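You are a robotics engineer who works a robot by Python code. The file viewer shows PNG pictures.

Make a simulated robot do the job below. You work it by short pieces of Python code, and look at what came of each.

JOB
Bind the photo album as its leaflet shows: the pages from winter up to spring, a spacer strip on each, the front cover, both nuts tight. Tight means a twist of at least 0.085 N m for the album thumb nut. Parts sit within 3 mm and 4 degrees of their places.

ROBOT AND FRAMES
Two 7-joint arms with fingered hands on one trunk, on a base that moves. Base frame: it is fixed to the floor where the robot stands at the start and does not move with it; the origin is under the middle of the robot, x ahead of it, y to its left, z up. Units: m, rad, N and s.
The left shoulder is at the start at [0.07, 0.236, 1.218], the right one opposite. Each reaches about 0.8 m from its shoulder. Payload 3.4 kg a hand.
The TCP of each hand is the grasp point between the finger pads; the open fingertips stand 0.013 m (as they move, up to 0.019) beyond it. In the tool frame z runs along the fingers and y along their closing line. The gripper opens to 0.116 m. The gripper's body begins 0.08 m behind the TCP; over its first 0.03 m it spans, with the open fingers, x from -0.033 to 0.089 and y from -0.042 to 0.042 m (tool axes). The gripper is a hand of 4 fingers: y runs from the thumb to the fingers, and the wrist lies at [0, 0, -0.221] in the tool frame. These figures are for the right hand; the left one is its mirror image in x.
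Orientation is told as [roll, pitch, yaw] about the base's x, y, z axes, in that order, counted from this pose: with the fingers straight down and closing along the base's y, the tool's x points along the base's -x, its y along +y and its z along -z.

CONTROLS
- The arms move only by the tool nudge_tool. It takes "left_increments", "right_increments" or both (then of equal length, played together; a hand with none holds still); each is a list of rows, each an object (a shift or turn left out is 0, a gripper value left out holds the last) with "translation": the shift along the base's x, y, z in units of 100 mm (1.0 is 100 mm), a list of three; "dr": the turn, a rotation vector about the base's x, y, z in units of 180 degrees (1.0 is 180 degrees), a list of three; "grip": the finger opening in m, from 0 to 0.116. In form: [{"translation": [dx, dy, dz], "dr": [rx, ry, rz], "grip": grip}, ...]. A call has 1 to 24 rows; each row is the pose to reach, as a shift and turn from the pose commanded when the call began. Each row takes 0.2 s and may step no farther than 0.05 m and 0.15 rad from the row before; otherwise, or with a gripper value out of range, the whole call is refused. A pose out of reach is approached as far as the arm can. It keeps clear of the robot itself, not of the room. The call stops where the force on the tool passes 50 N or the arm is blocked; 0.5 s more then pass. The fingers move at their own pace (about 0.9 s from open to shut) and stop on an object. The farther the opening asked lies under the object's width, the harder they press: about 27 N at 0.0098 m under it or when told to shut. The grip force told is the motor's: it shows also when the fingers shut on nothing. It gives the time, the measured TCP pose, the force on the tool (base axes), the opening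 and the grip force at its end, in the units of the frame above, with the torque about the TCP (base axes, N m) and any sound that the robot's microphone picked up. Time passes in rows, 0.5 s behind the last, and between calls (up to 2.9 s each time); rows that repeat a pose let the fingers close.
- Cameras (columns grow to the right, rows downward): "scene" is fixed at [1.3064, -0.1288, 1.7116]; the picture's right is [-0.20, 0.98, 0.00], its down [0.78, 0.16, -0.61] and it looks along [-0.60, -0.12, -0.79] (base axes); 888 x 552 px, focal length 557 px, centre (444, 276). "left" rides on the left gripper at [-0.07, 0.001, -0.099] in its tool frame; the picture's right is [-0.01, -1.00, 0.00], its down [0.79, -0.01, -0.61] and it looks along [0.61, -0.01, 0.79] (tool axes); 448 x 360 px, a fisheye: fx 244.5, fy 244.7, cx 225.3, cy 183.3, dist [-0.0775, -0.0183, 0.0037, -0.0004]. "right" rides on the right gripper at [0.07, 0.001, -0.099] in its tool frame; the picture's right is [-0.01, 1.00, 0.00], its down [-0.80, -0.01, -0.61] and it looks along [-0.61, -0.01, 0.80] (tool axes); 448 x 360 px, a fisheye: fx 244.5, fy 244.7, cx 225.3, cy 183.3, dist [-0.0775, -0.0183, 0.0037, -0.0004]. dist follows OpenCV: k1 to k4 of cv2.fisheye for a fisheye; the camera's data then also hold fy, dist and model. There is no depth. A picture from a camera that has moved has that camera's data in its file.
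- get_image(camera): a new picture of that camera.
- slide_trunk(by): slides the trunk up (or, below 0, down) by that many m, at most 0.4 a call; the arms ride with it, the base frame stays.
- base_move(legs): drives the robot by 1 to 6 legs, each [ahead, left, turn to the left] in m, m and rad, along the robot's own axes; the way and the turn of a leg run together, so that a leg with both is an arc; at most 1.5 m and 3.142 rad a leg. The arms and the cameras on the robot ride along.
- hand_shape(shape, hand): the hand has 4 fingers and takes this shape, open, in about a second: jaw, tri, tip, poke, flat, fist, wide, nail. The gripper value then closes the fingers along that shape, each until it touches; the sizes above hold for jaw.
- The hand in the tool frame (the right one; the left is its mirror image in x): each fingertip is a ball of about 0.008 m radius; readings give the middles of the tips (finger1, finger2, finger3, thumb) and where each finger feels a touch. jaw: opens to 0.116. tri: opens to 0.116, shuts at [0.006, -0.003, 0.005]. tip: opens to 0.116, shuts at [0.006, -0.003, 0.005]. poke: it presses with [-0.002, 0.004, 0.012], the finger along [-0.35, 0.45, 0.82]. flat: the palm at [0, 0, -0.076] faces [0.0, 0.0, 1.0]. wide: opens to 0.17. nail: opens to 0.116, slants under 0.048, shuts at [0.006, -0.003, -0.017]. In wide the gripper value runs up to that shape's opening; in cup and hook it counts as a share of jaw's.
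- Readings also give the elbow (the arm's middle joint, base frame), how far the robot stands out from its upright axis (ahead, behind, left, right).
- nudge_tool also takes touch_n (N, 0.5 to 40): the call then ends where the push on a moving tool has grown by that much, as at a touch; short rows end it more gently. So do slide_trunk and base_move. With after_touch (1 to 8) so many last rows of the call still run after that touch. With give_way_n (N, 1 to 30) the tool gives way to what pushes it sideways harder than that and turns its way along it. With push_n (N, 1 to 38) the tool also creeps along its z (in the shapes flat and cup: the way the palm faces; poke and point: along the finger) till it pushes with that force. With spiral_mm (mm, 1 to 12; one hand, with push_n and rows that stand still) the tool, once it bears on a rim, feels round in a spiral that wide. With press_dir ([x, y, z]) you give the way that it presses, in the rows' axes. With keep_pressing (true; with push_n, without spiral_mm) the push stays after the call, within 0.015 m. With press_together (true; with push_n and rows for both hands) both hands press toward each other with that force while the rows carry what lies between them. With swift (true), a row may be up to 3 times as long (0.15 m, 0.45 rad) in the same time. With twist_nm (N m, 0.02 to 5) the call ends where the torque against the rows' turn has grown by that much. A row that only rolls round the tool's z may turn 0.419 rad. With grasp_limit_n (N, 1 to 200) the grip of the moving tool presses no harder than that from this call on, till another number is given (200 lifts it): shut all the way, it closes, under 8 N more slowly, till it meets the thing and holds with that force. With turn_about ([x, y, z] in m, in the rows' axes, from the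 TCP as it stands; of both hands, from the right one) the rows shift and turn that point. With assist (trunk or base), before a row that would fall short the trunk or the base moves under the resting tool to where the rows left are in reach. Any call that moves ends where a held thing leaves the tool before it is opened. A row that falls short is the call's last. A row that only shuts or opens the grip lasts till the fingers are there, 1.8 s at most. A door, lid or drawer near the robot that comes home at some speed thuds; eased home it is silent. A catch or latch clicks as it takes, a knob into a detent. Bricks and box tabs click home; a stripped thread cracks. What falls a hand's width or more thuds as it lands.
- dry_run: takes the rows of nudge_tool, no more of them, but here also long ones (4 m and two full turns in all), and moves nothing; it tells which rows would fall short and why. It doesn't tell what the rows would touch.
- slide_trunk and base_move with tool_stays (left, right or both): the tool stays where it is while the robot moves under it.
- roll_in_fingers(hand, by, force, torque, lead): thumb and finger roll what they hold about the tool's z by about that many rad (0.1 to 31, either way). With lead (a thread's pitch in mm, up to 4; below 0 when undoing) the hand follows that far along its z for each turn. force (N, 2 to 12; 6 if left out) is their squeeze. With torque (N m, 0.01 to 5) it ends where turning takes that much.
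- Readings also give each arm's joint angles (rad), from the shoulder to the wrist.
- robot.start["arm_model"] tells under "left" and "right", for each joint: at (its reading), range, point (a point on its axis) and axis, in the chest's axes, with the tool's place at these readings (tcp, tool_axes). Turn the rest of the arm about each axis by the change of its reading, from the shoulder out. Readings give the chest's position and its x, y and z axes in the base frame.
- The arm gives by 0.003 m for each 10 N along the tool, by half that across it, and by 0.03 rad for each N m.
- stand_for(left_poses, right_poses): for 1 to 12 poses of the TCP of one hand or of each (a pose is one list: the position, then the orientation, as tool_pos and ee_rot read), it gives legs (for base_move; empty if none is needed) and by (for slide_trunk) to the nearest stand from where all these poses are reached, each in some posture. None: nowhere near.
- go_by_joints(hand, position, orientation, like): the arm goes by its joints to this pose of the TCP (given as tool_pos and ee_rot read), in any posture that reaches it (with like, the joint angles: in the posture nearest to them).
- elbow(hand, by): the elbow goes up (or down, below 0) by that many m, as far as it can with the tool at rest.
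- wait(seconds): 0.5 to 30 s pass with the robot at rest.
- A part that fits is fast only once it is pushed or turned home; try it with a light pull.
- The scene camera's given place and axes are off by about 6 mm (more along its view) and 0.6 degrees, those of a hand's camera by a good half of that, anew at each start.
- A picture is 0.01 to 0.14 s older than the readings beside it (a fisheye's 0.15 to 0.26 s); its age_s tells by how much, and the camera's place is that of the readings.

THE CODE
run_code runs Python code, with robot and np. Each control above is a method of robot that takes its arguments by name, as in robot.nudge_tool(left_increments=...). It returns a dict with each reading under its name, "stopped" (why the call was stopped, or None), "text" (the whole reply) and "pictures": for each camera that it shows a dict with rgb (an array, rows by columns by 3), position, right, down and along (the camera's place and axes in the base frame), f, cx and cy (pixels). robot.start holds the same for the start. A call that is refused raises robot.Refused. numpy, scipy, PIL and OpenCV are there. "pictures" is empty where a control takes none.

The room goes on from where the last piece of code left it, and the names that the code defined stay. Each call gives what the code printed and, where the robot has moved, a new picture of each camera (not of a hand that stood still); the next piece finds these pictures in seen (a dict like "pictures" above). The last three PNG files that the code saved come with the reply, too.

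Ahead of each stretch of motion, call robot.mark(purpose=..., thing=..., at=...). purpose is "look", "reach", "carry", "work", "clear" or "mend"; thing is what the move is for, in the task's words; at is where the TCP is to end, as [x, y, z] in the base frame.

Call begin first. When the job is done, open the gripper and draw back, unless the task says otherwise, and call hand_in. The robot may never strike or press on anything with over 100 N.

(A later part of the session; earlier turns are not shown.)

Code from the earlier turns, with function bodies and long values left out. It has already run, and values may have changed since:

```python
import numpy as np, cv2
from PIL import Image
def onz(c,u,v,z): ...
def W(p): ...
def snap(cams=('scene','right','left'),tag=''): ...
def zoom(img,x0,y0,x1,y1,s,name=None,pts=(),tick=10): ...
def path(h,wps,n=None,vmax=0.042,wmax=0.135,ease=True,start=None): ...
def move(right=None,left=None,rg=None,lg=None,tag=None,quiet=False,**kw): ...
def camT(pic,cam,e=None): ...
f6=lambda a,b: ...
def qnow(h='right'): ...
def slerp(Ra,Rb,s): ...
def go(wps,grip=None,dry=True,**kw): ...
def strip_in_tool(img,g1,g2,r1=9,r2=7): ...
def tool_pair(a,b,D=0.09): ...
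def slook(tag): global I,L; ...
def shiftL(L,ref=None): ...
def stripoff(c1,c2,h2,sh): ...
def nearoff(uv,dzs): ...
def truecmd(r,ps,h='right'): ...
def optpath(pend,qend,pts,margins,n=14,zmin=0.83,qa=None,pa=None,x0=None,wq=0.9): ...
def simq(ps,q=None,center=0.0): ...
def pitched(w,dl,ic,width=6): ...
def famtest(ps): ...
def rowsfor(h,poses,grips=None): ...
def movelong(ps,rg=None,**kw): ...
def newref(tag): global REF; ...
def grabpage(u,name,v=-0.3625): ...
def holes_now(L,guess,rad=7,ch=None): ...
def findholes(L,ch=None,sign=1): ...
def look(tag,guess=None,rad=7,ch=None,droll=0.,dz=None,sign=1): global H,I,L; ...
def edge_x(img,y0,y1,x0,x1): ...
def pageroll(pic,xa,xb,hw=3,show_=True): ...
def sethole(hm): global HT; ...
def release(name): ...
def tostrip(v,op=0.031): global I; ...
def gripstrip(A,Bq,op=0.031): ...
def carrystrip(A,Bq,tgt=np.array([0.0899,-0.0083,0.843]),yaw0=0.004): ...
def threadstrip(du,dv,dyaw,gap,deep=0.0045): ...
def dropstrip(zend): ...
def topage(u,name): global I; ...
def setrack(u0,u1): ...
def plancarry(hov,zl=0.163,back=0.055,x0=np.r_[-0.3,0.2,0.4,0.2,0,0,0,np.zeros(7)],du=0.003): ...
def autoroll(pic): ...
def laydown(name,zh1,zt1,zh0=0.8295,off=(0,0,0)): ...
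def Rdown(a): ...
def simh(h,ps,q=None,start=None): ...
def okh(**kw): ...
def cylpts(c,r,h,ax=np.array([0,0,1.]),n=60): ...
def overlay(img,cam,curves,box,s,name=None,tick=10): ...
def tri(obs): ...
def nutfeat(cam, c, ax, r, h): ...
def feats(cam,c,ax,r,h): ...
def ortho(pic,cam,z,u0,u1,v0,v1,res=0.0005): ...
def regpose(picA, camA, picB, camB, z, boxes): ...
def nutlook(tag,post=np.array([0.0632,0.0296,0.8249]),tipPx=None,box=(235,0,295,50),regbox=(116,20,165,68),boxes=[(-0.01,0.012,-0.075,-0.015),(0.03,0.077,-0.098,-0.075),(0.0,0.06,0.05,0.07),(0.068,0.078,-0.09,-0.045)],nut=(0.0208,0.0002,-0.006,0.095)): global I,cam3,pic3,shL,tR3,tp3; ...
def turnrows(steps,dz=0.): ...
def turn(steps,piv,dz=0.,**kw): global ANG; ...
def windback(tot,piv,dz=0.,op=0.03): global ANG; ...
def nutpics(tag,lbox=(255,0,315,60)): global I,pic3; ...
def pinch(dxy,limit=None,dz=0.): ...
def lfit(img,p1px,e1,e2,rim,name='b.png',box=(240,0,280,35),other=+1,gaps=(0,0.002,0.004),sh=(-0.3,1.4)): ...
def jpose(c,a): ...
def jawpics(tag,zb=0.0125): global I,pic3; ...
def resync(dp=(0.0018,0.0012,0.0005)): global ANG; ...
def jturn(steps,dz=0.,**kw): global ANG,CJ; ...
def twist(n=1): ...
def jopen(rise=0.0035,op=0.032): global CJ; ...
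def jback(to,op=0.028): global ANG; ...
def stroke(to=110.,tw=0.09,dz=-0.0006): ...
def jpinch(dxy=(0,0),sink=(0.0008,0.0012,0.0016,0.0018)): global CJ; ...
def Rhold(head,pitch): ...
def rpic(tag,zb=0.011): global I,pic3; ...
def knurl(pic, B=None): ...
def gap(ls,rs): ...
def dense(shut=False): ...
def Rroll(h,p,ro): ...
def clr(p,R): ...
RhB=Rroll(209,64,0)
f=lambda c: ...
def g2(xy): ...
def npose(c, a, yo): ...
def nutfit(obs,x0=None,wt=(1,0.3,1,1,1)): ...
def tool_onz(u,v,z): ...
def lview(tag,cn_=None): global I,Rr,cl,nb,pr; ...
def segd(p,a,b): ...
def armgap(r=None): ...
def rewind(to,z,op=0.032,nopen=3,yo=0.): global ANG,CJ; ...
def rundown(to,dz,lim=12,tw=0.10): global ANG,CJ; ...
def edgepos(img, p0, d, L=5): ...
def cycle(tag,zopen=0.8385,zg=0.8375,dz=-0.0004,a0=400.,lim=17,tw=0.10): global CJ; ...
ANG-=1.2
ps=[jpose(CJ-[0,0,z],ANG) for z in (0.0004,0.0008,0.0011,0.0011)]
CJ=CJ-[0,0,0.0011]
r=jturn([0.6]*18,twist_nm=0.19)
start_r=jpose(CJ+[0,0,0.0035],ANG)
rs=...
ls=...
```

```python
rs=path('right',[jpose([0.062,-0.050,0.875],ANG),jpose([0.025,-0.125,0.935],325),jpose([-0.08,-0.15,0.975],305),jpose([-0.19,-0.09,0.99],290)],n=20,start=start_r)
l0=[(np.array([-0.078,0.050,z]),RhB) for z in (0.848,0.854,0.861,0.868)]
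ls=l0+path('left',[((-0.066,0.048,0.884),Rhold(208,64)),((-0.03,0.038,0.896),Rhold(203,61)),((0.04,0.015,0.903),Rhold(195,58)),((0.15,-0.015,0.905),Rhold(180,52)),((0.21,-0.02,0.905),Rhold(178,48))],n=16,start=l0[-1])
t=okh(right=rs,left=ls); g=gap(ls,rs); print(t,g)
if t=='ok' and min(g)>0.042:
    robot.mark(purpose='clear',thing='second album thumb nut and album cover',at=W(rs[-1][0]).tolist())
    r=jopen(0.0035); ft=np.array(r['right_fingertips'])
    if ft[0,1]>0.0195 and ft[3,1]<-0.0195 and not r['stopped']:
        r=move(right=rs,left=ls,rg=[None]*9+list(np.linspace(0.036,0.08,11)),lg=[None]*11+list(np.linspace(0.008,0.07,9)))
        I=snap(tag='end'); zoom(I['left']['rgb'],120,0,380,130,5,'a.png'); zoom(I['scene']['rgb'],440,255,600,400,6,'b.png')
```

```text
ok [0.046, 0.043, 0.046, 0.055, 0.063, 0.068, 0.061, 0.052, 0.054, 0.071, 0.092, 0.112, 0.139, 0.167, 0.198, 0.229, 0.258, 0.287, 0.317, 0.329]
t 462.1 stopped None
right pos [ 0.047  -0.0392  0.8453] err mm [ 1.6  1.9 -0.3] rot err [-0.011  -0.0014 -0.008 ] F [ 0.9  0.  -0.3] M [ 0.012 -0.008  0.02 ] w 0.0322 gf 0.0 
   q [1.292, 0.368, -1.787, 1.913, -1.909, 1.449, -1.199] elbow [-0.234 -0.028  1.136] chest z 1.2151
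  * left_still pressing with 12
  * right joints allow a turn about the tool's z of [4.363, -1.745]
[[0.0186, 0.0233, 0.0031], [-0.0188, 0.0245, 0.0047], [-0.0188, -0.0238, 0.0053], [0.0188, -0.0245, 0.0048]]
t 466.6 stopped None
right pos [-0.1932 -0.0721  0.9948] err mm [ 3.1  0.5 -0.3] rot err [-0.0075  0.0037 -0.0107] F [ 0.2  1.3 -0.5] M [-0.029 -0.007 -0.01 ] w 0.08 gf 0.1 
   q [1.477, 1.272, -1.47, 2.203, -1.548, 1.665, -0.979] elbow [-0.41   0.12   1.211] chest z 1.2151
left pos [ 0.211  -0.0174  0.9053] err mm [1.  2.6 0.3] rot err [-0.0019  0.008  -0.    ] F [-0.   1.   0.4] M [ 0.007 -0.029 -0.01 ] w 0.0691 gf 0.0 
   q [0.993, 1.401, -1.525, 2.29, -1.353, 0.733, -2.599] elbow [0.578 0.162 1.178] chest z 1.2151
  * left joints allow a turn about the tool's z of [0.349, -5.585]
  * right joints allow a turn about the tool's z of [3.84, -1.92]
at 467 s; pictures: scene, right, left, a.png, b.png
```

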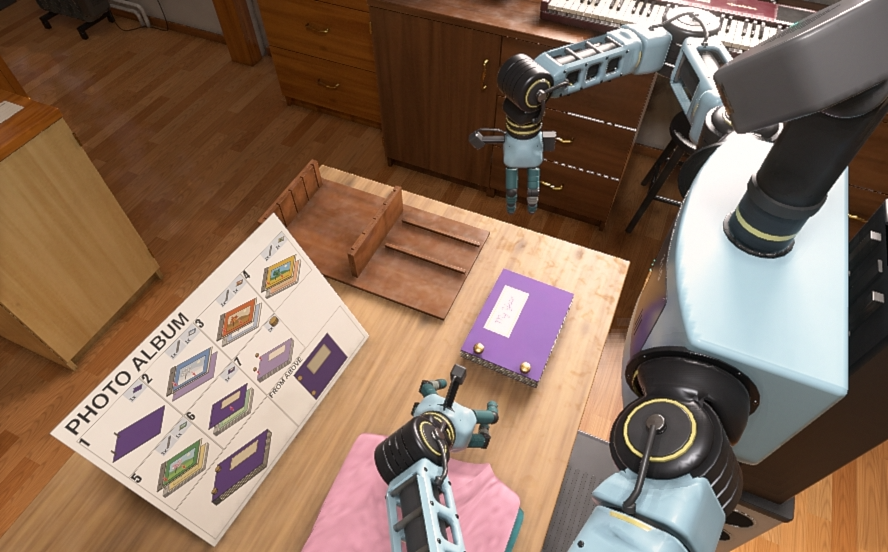

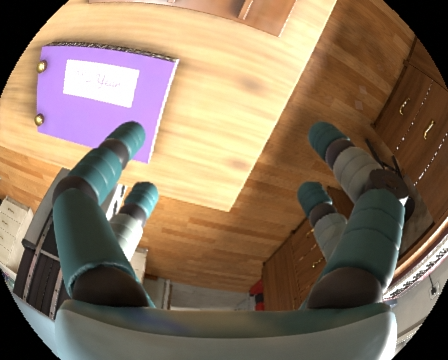

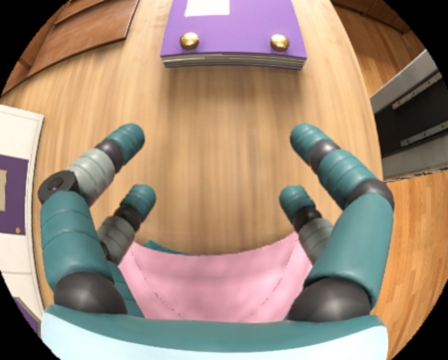

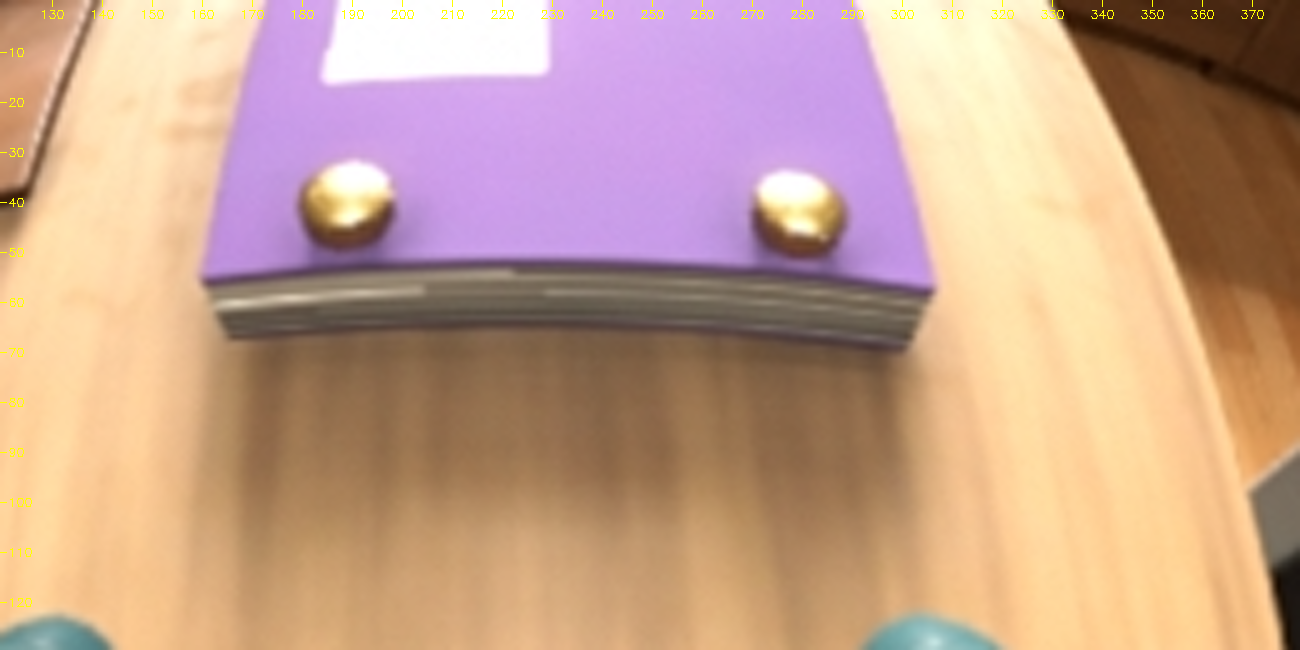

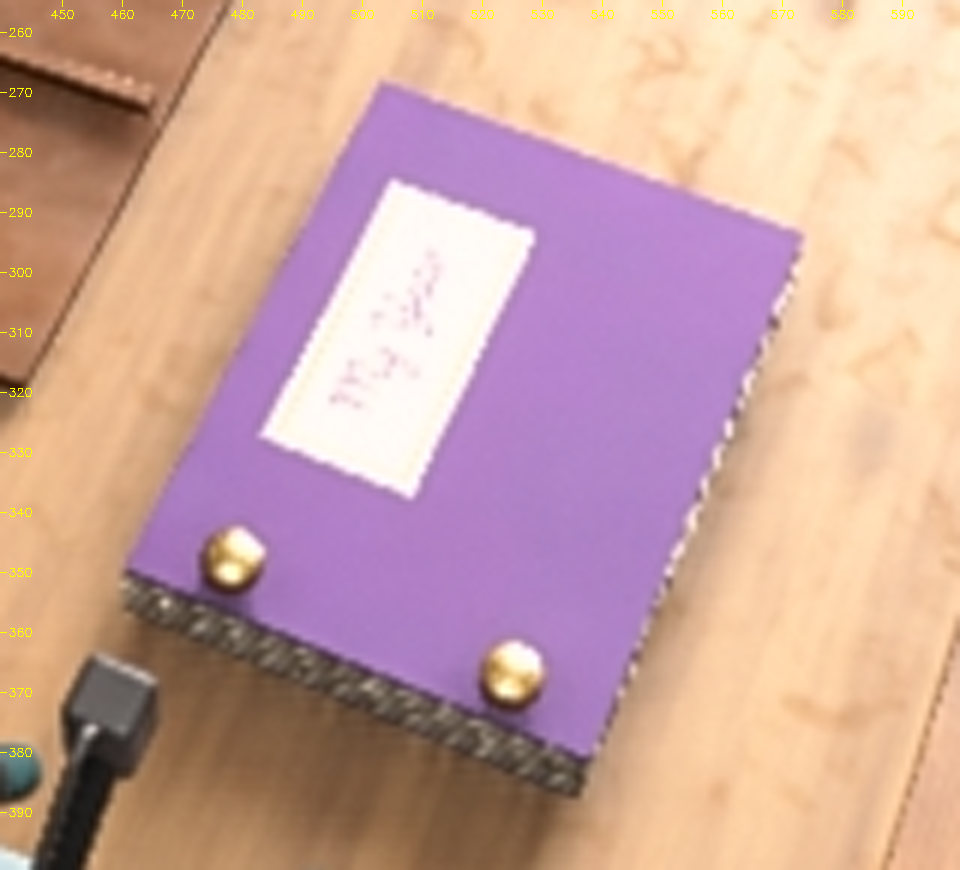

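```python
cl=camT(I['left'],'left'); cs=camT(I['scene'],'scene'); cr=camT(I['right'],'right')
a=zoom(I['left']['rgb'],155,25,215,75,11,tick=5); b=zoom(I['left']['rgb'],252,25,312,75,11,tick=5); Image.fromarray(np.hstack([a,b])).save('a.png')
k1,k2=onz(cl,160,55,0.8265),onz(cl,306.5,57.5,0.8265); e=(k2-k1)/np.linalg.norm(k2-k1); n=np.cross([0,0,1],e)
print('spine corners',k1,k2)
for nm,p in (('nut1',(188.8,40.7)),('nut2',(279.5,42.3))):
    q=onz(cl,*p,0.8305); print(nm,q,'from spine',((q-k1)@n).round(4),'along',((q-k1)@e).round(4))
n1,n2=onz(cs,478.3,347.7,0.831),onz(cs,524.8,367,0.831); print('scene',n1,n2,'shift',(n1[:2]+n2[:2])/2-np.array([0.08955,-0.0053]))
s0=robot.start['pictures']['scene']['rgb']; Image.fromarray(np.vstack([s0,I['scene']['rgb']])).save('b.png')
zoom(I['right']['rgb'],25,30,195,175,6,'c.png');
```

```text
spine corners [ 0.0776 -0.0738  0.8265] [0.0821 0.0736 0.8265]
nut1 [ 0.0651 -0.0446  0.8305] from spine 0.0134 along 0.0288
nut2 [0.0676 0.0461 0.8305] from spine 0.0137 along 0.1195
scene [ 0.0631 -0.0448  0.831 ] [0.0659 0.0448 0.831 ] shift [-0.0251  0.0053]
at 467 s; pictures: a.png, b.png, c.png
```

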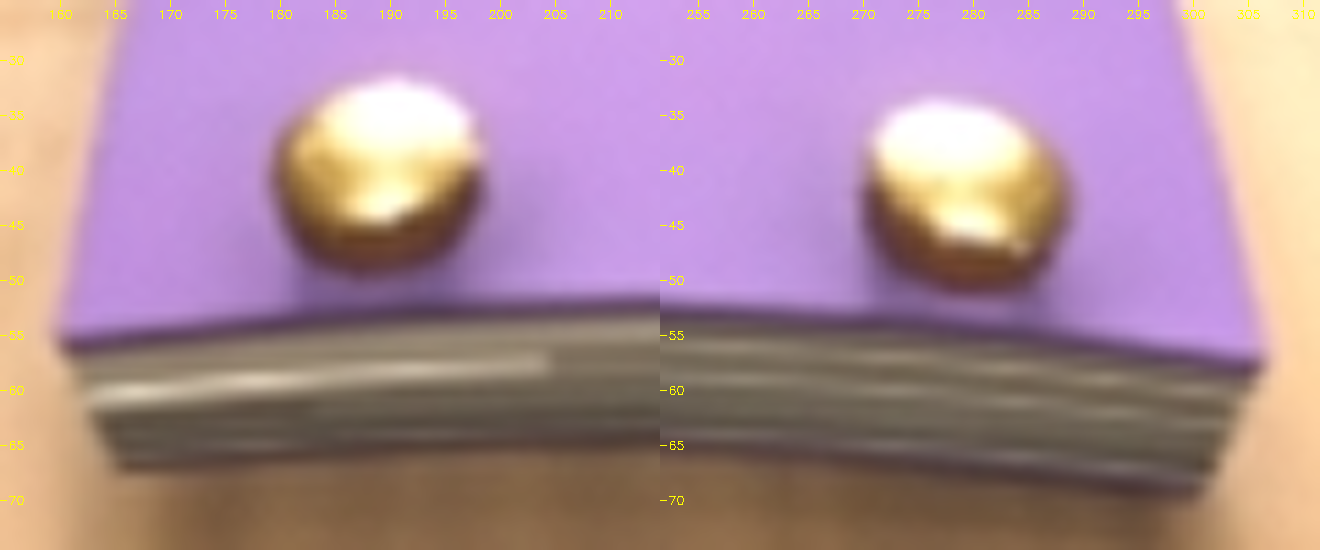

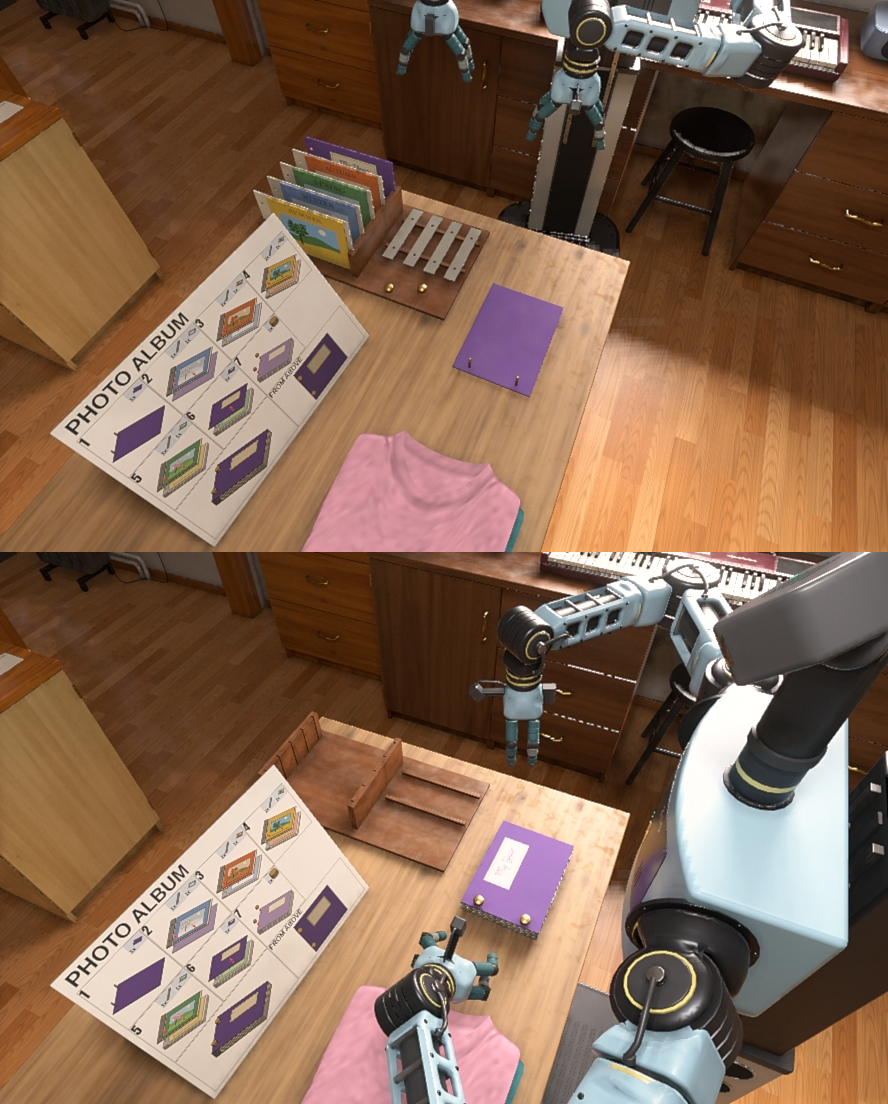

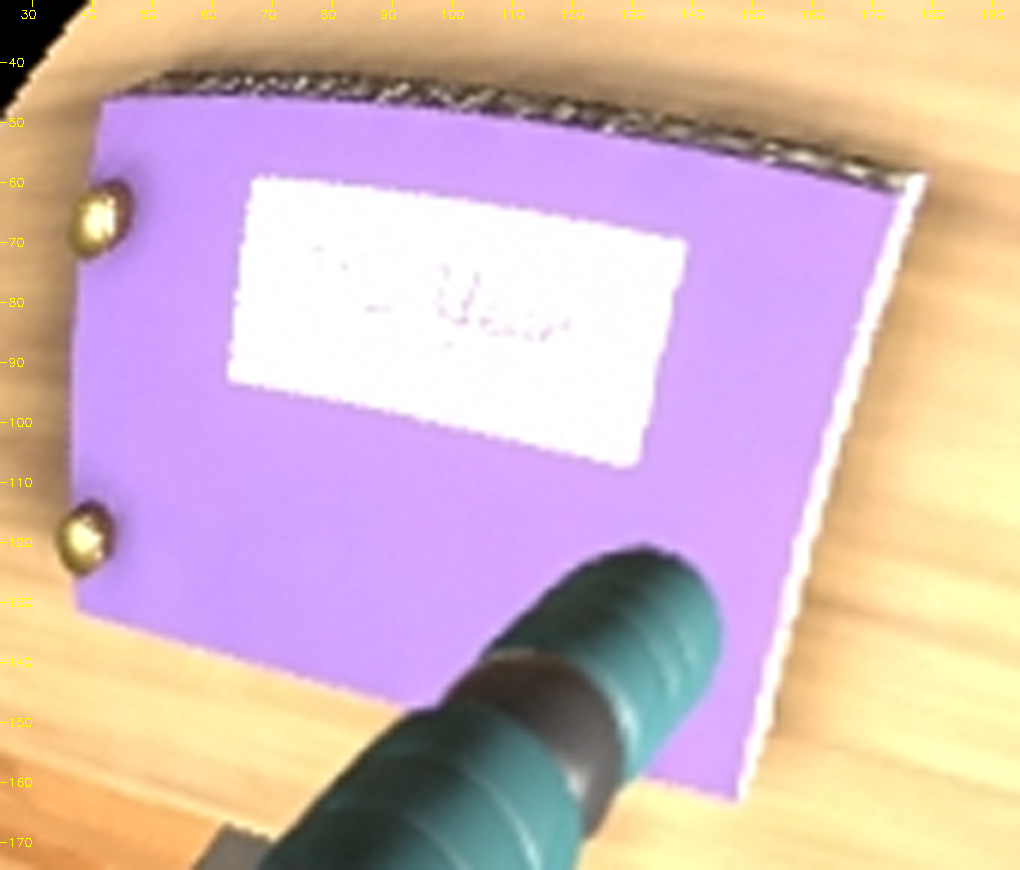

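Request:
hand_in()

```text
Handed in.
```

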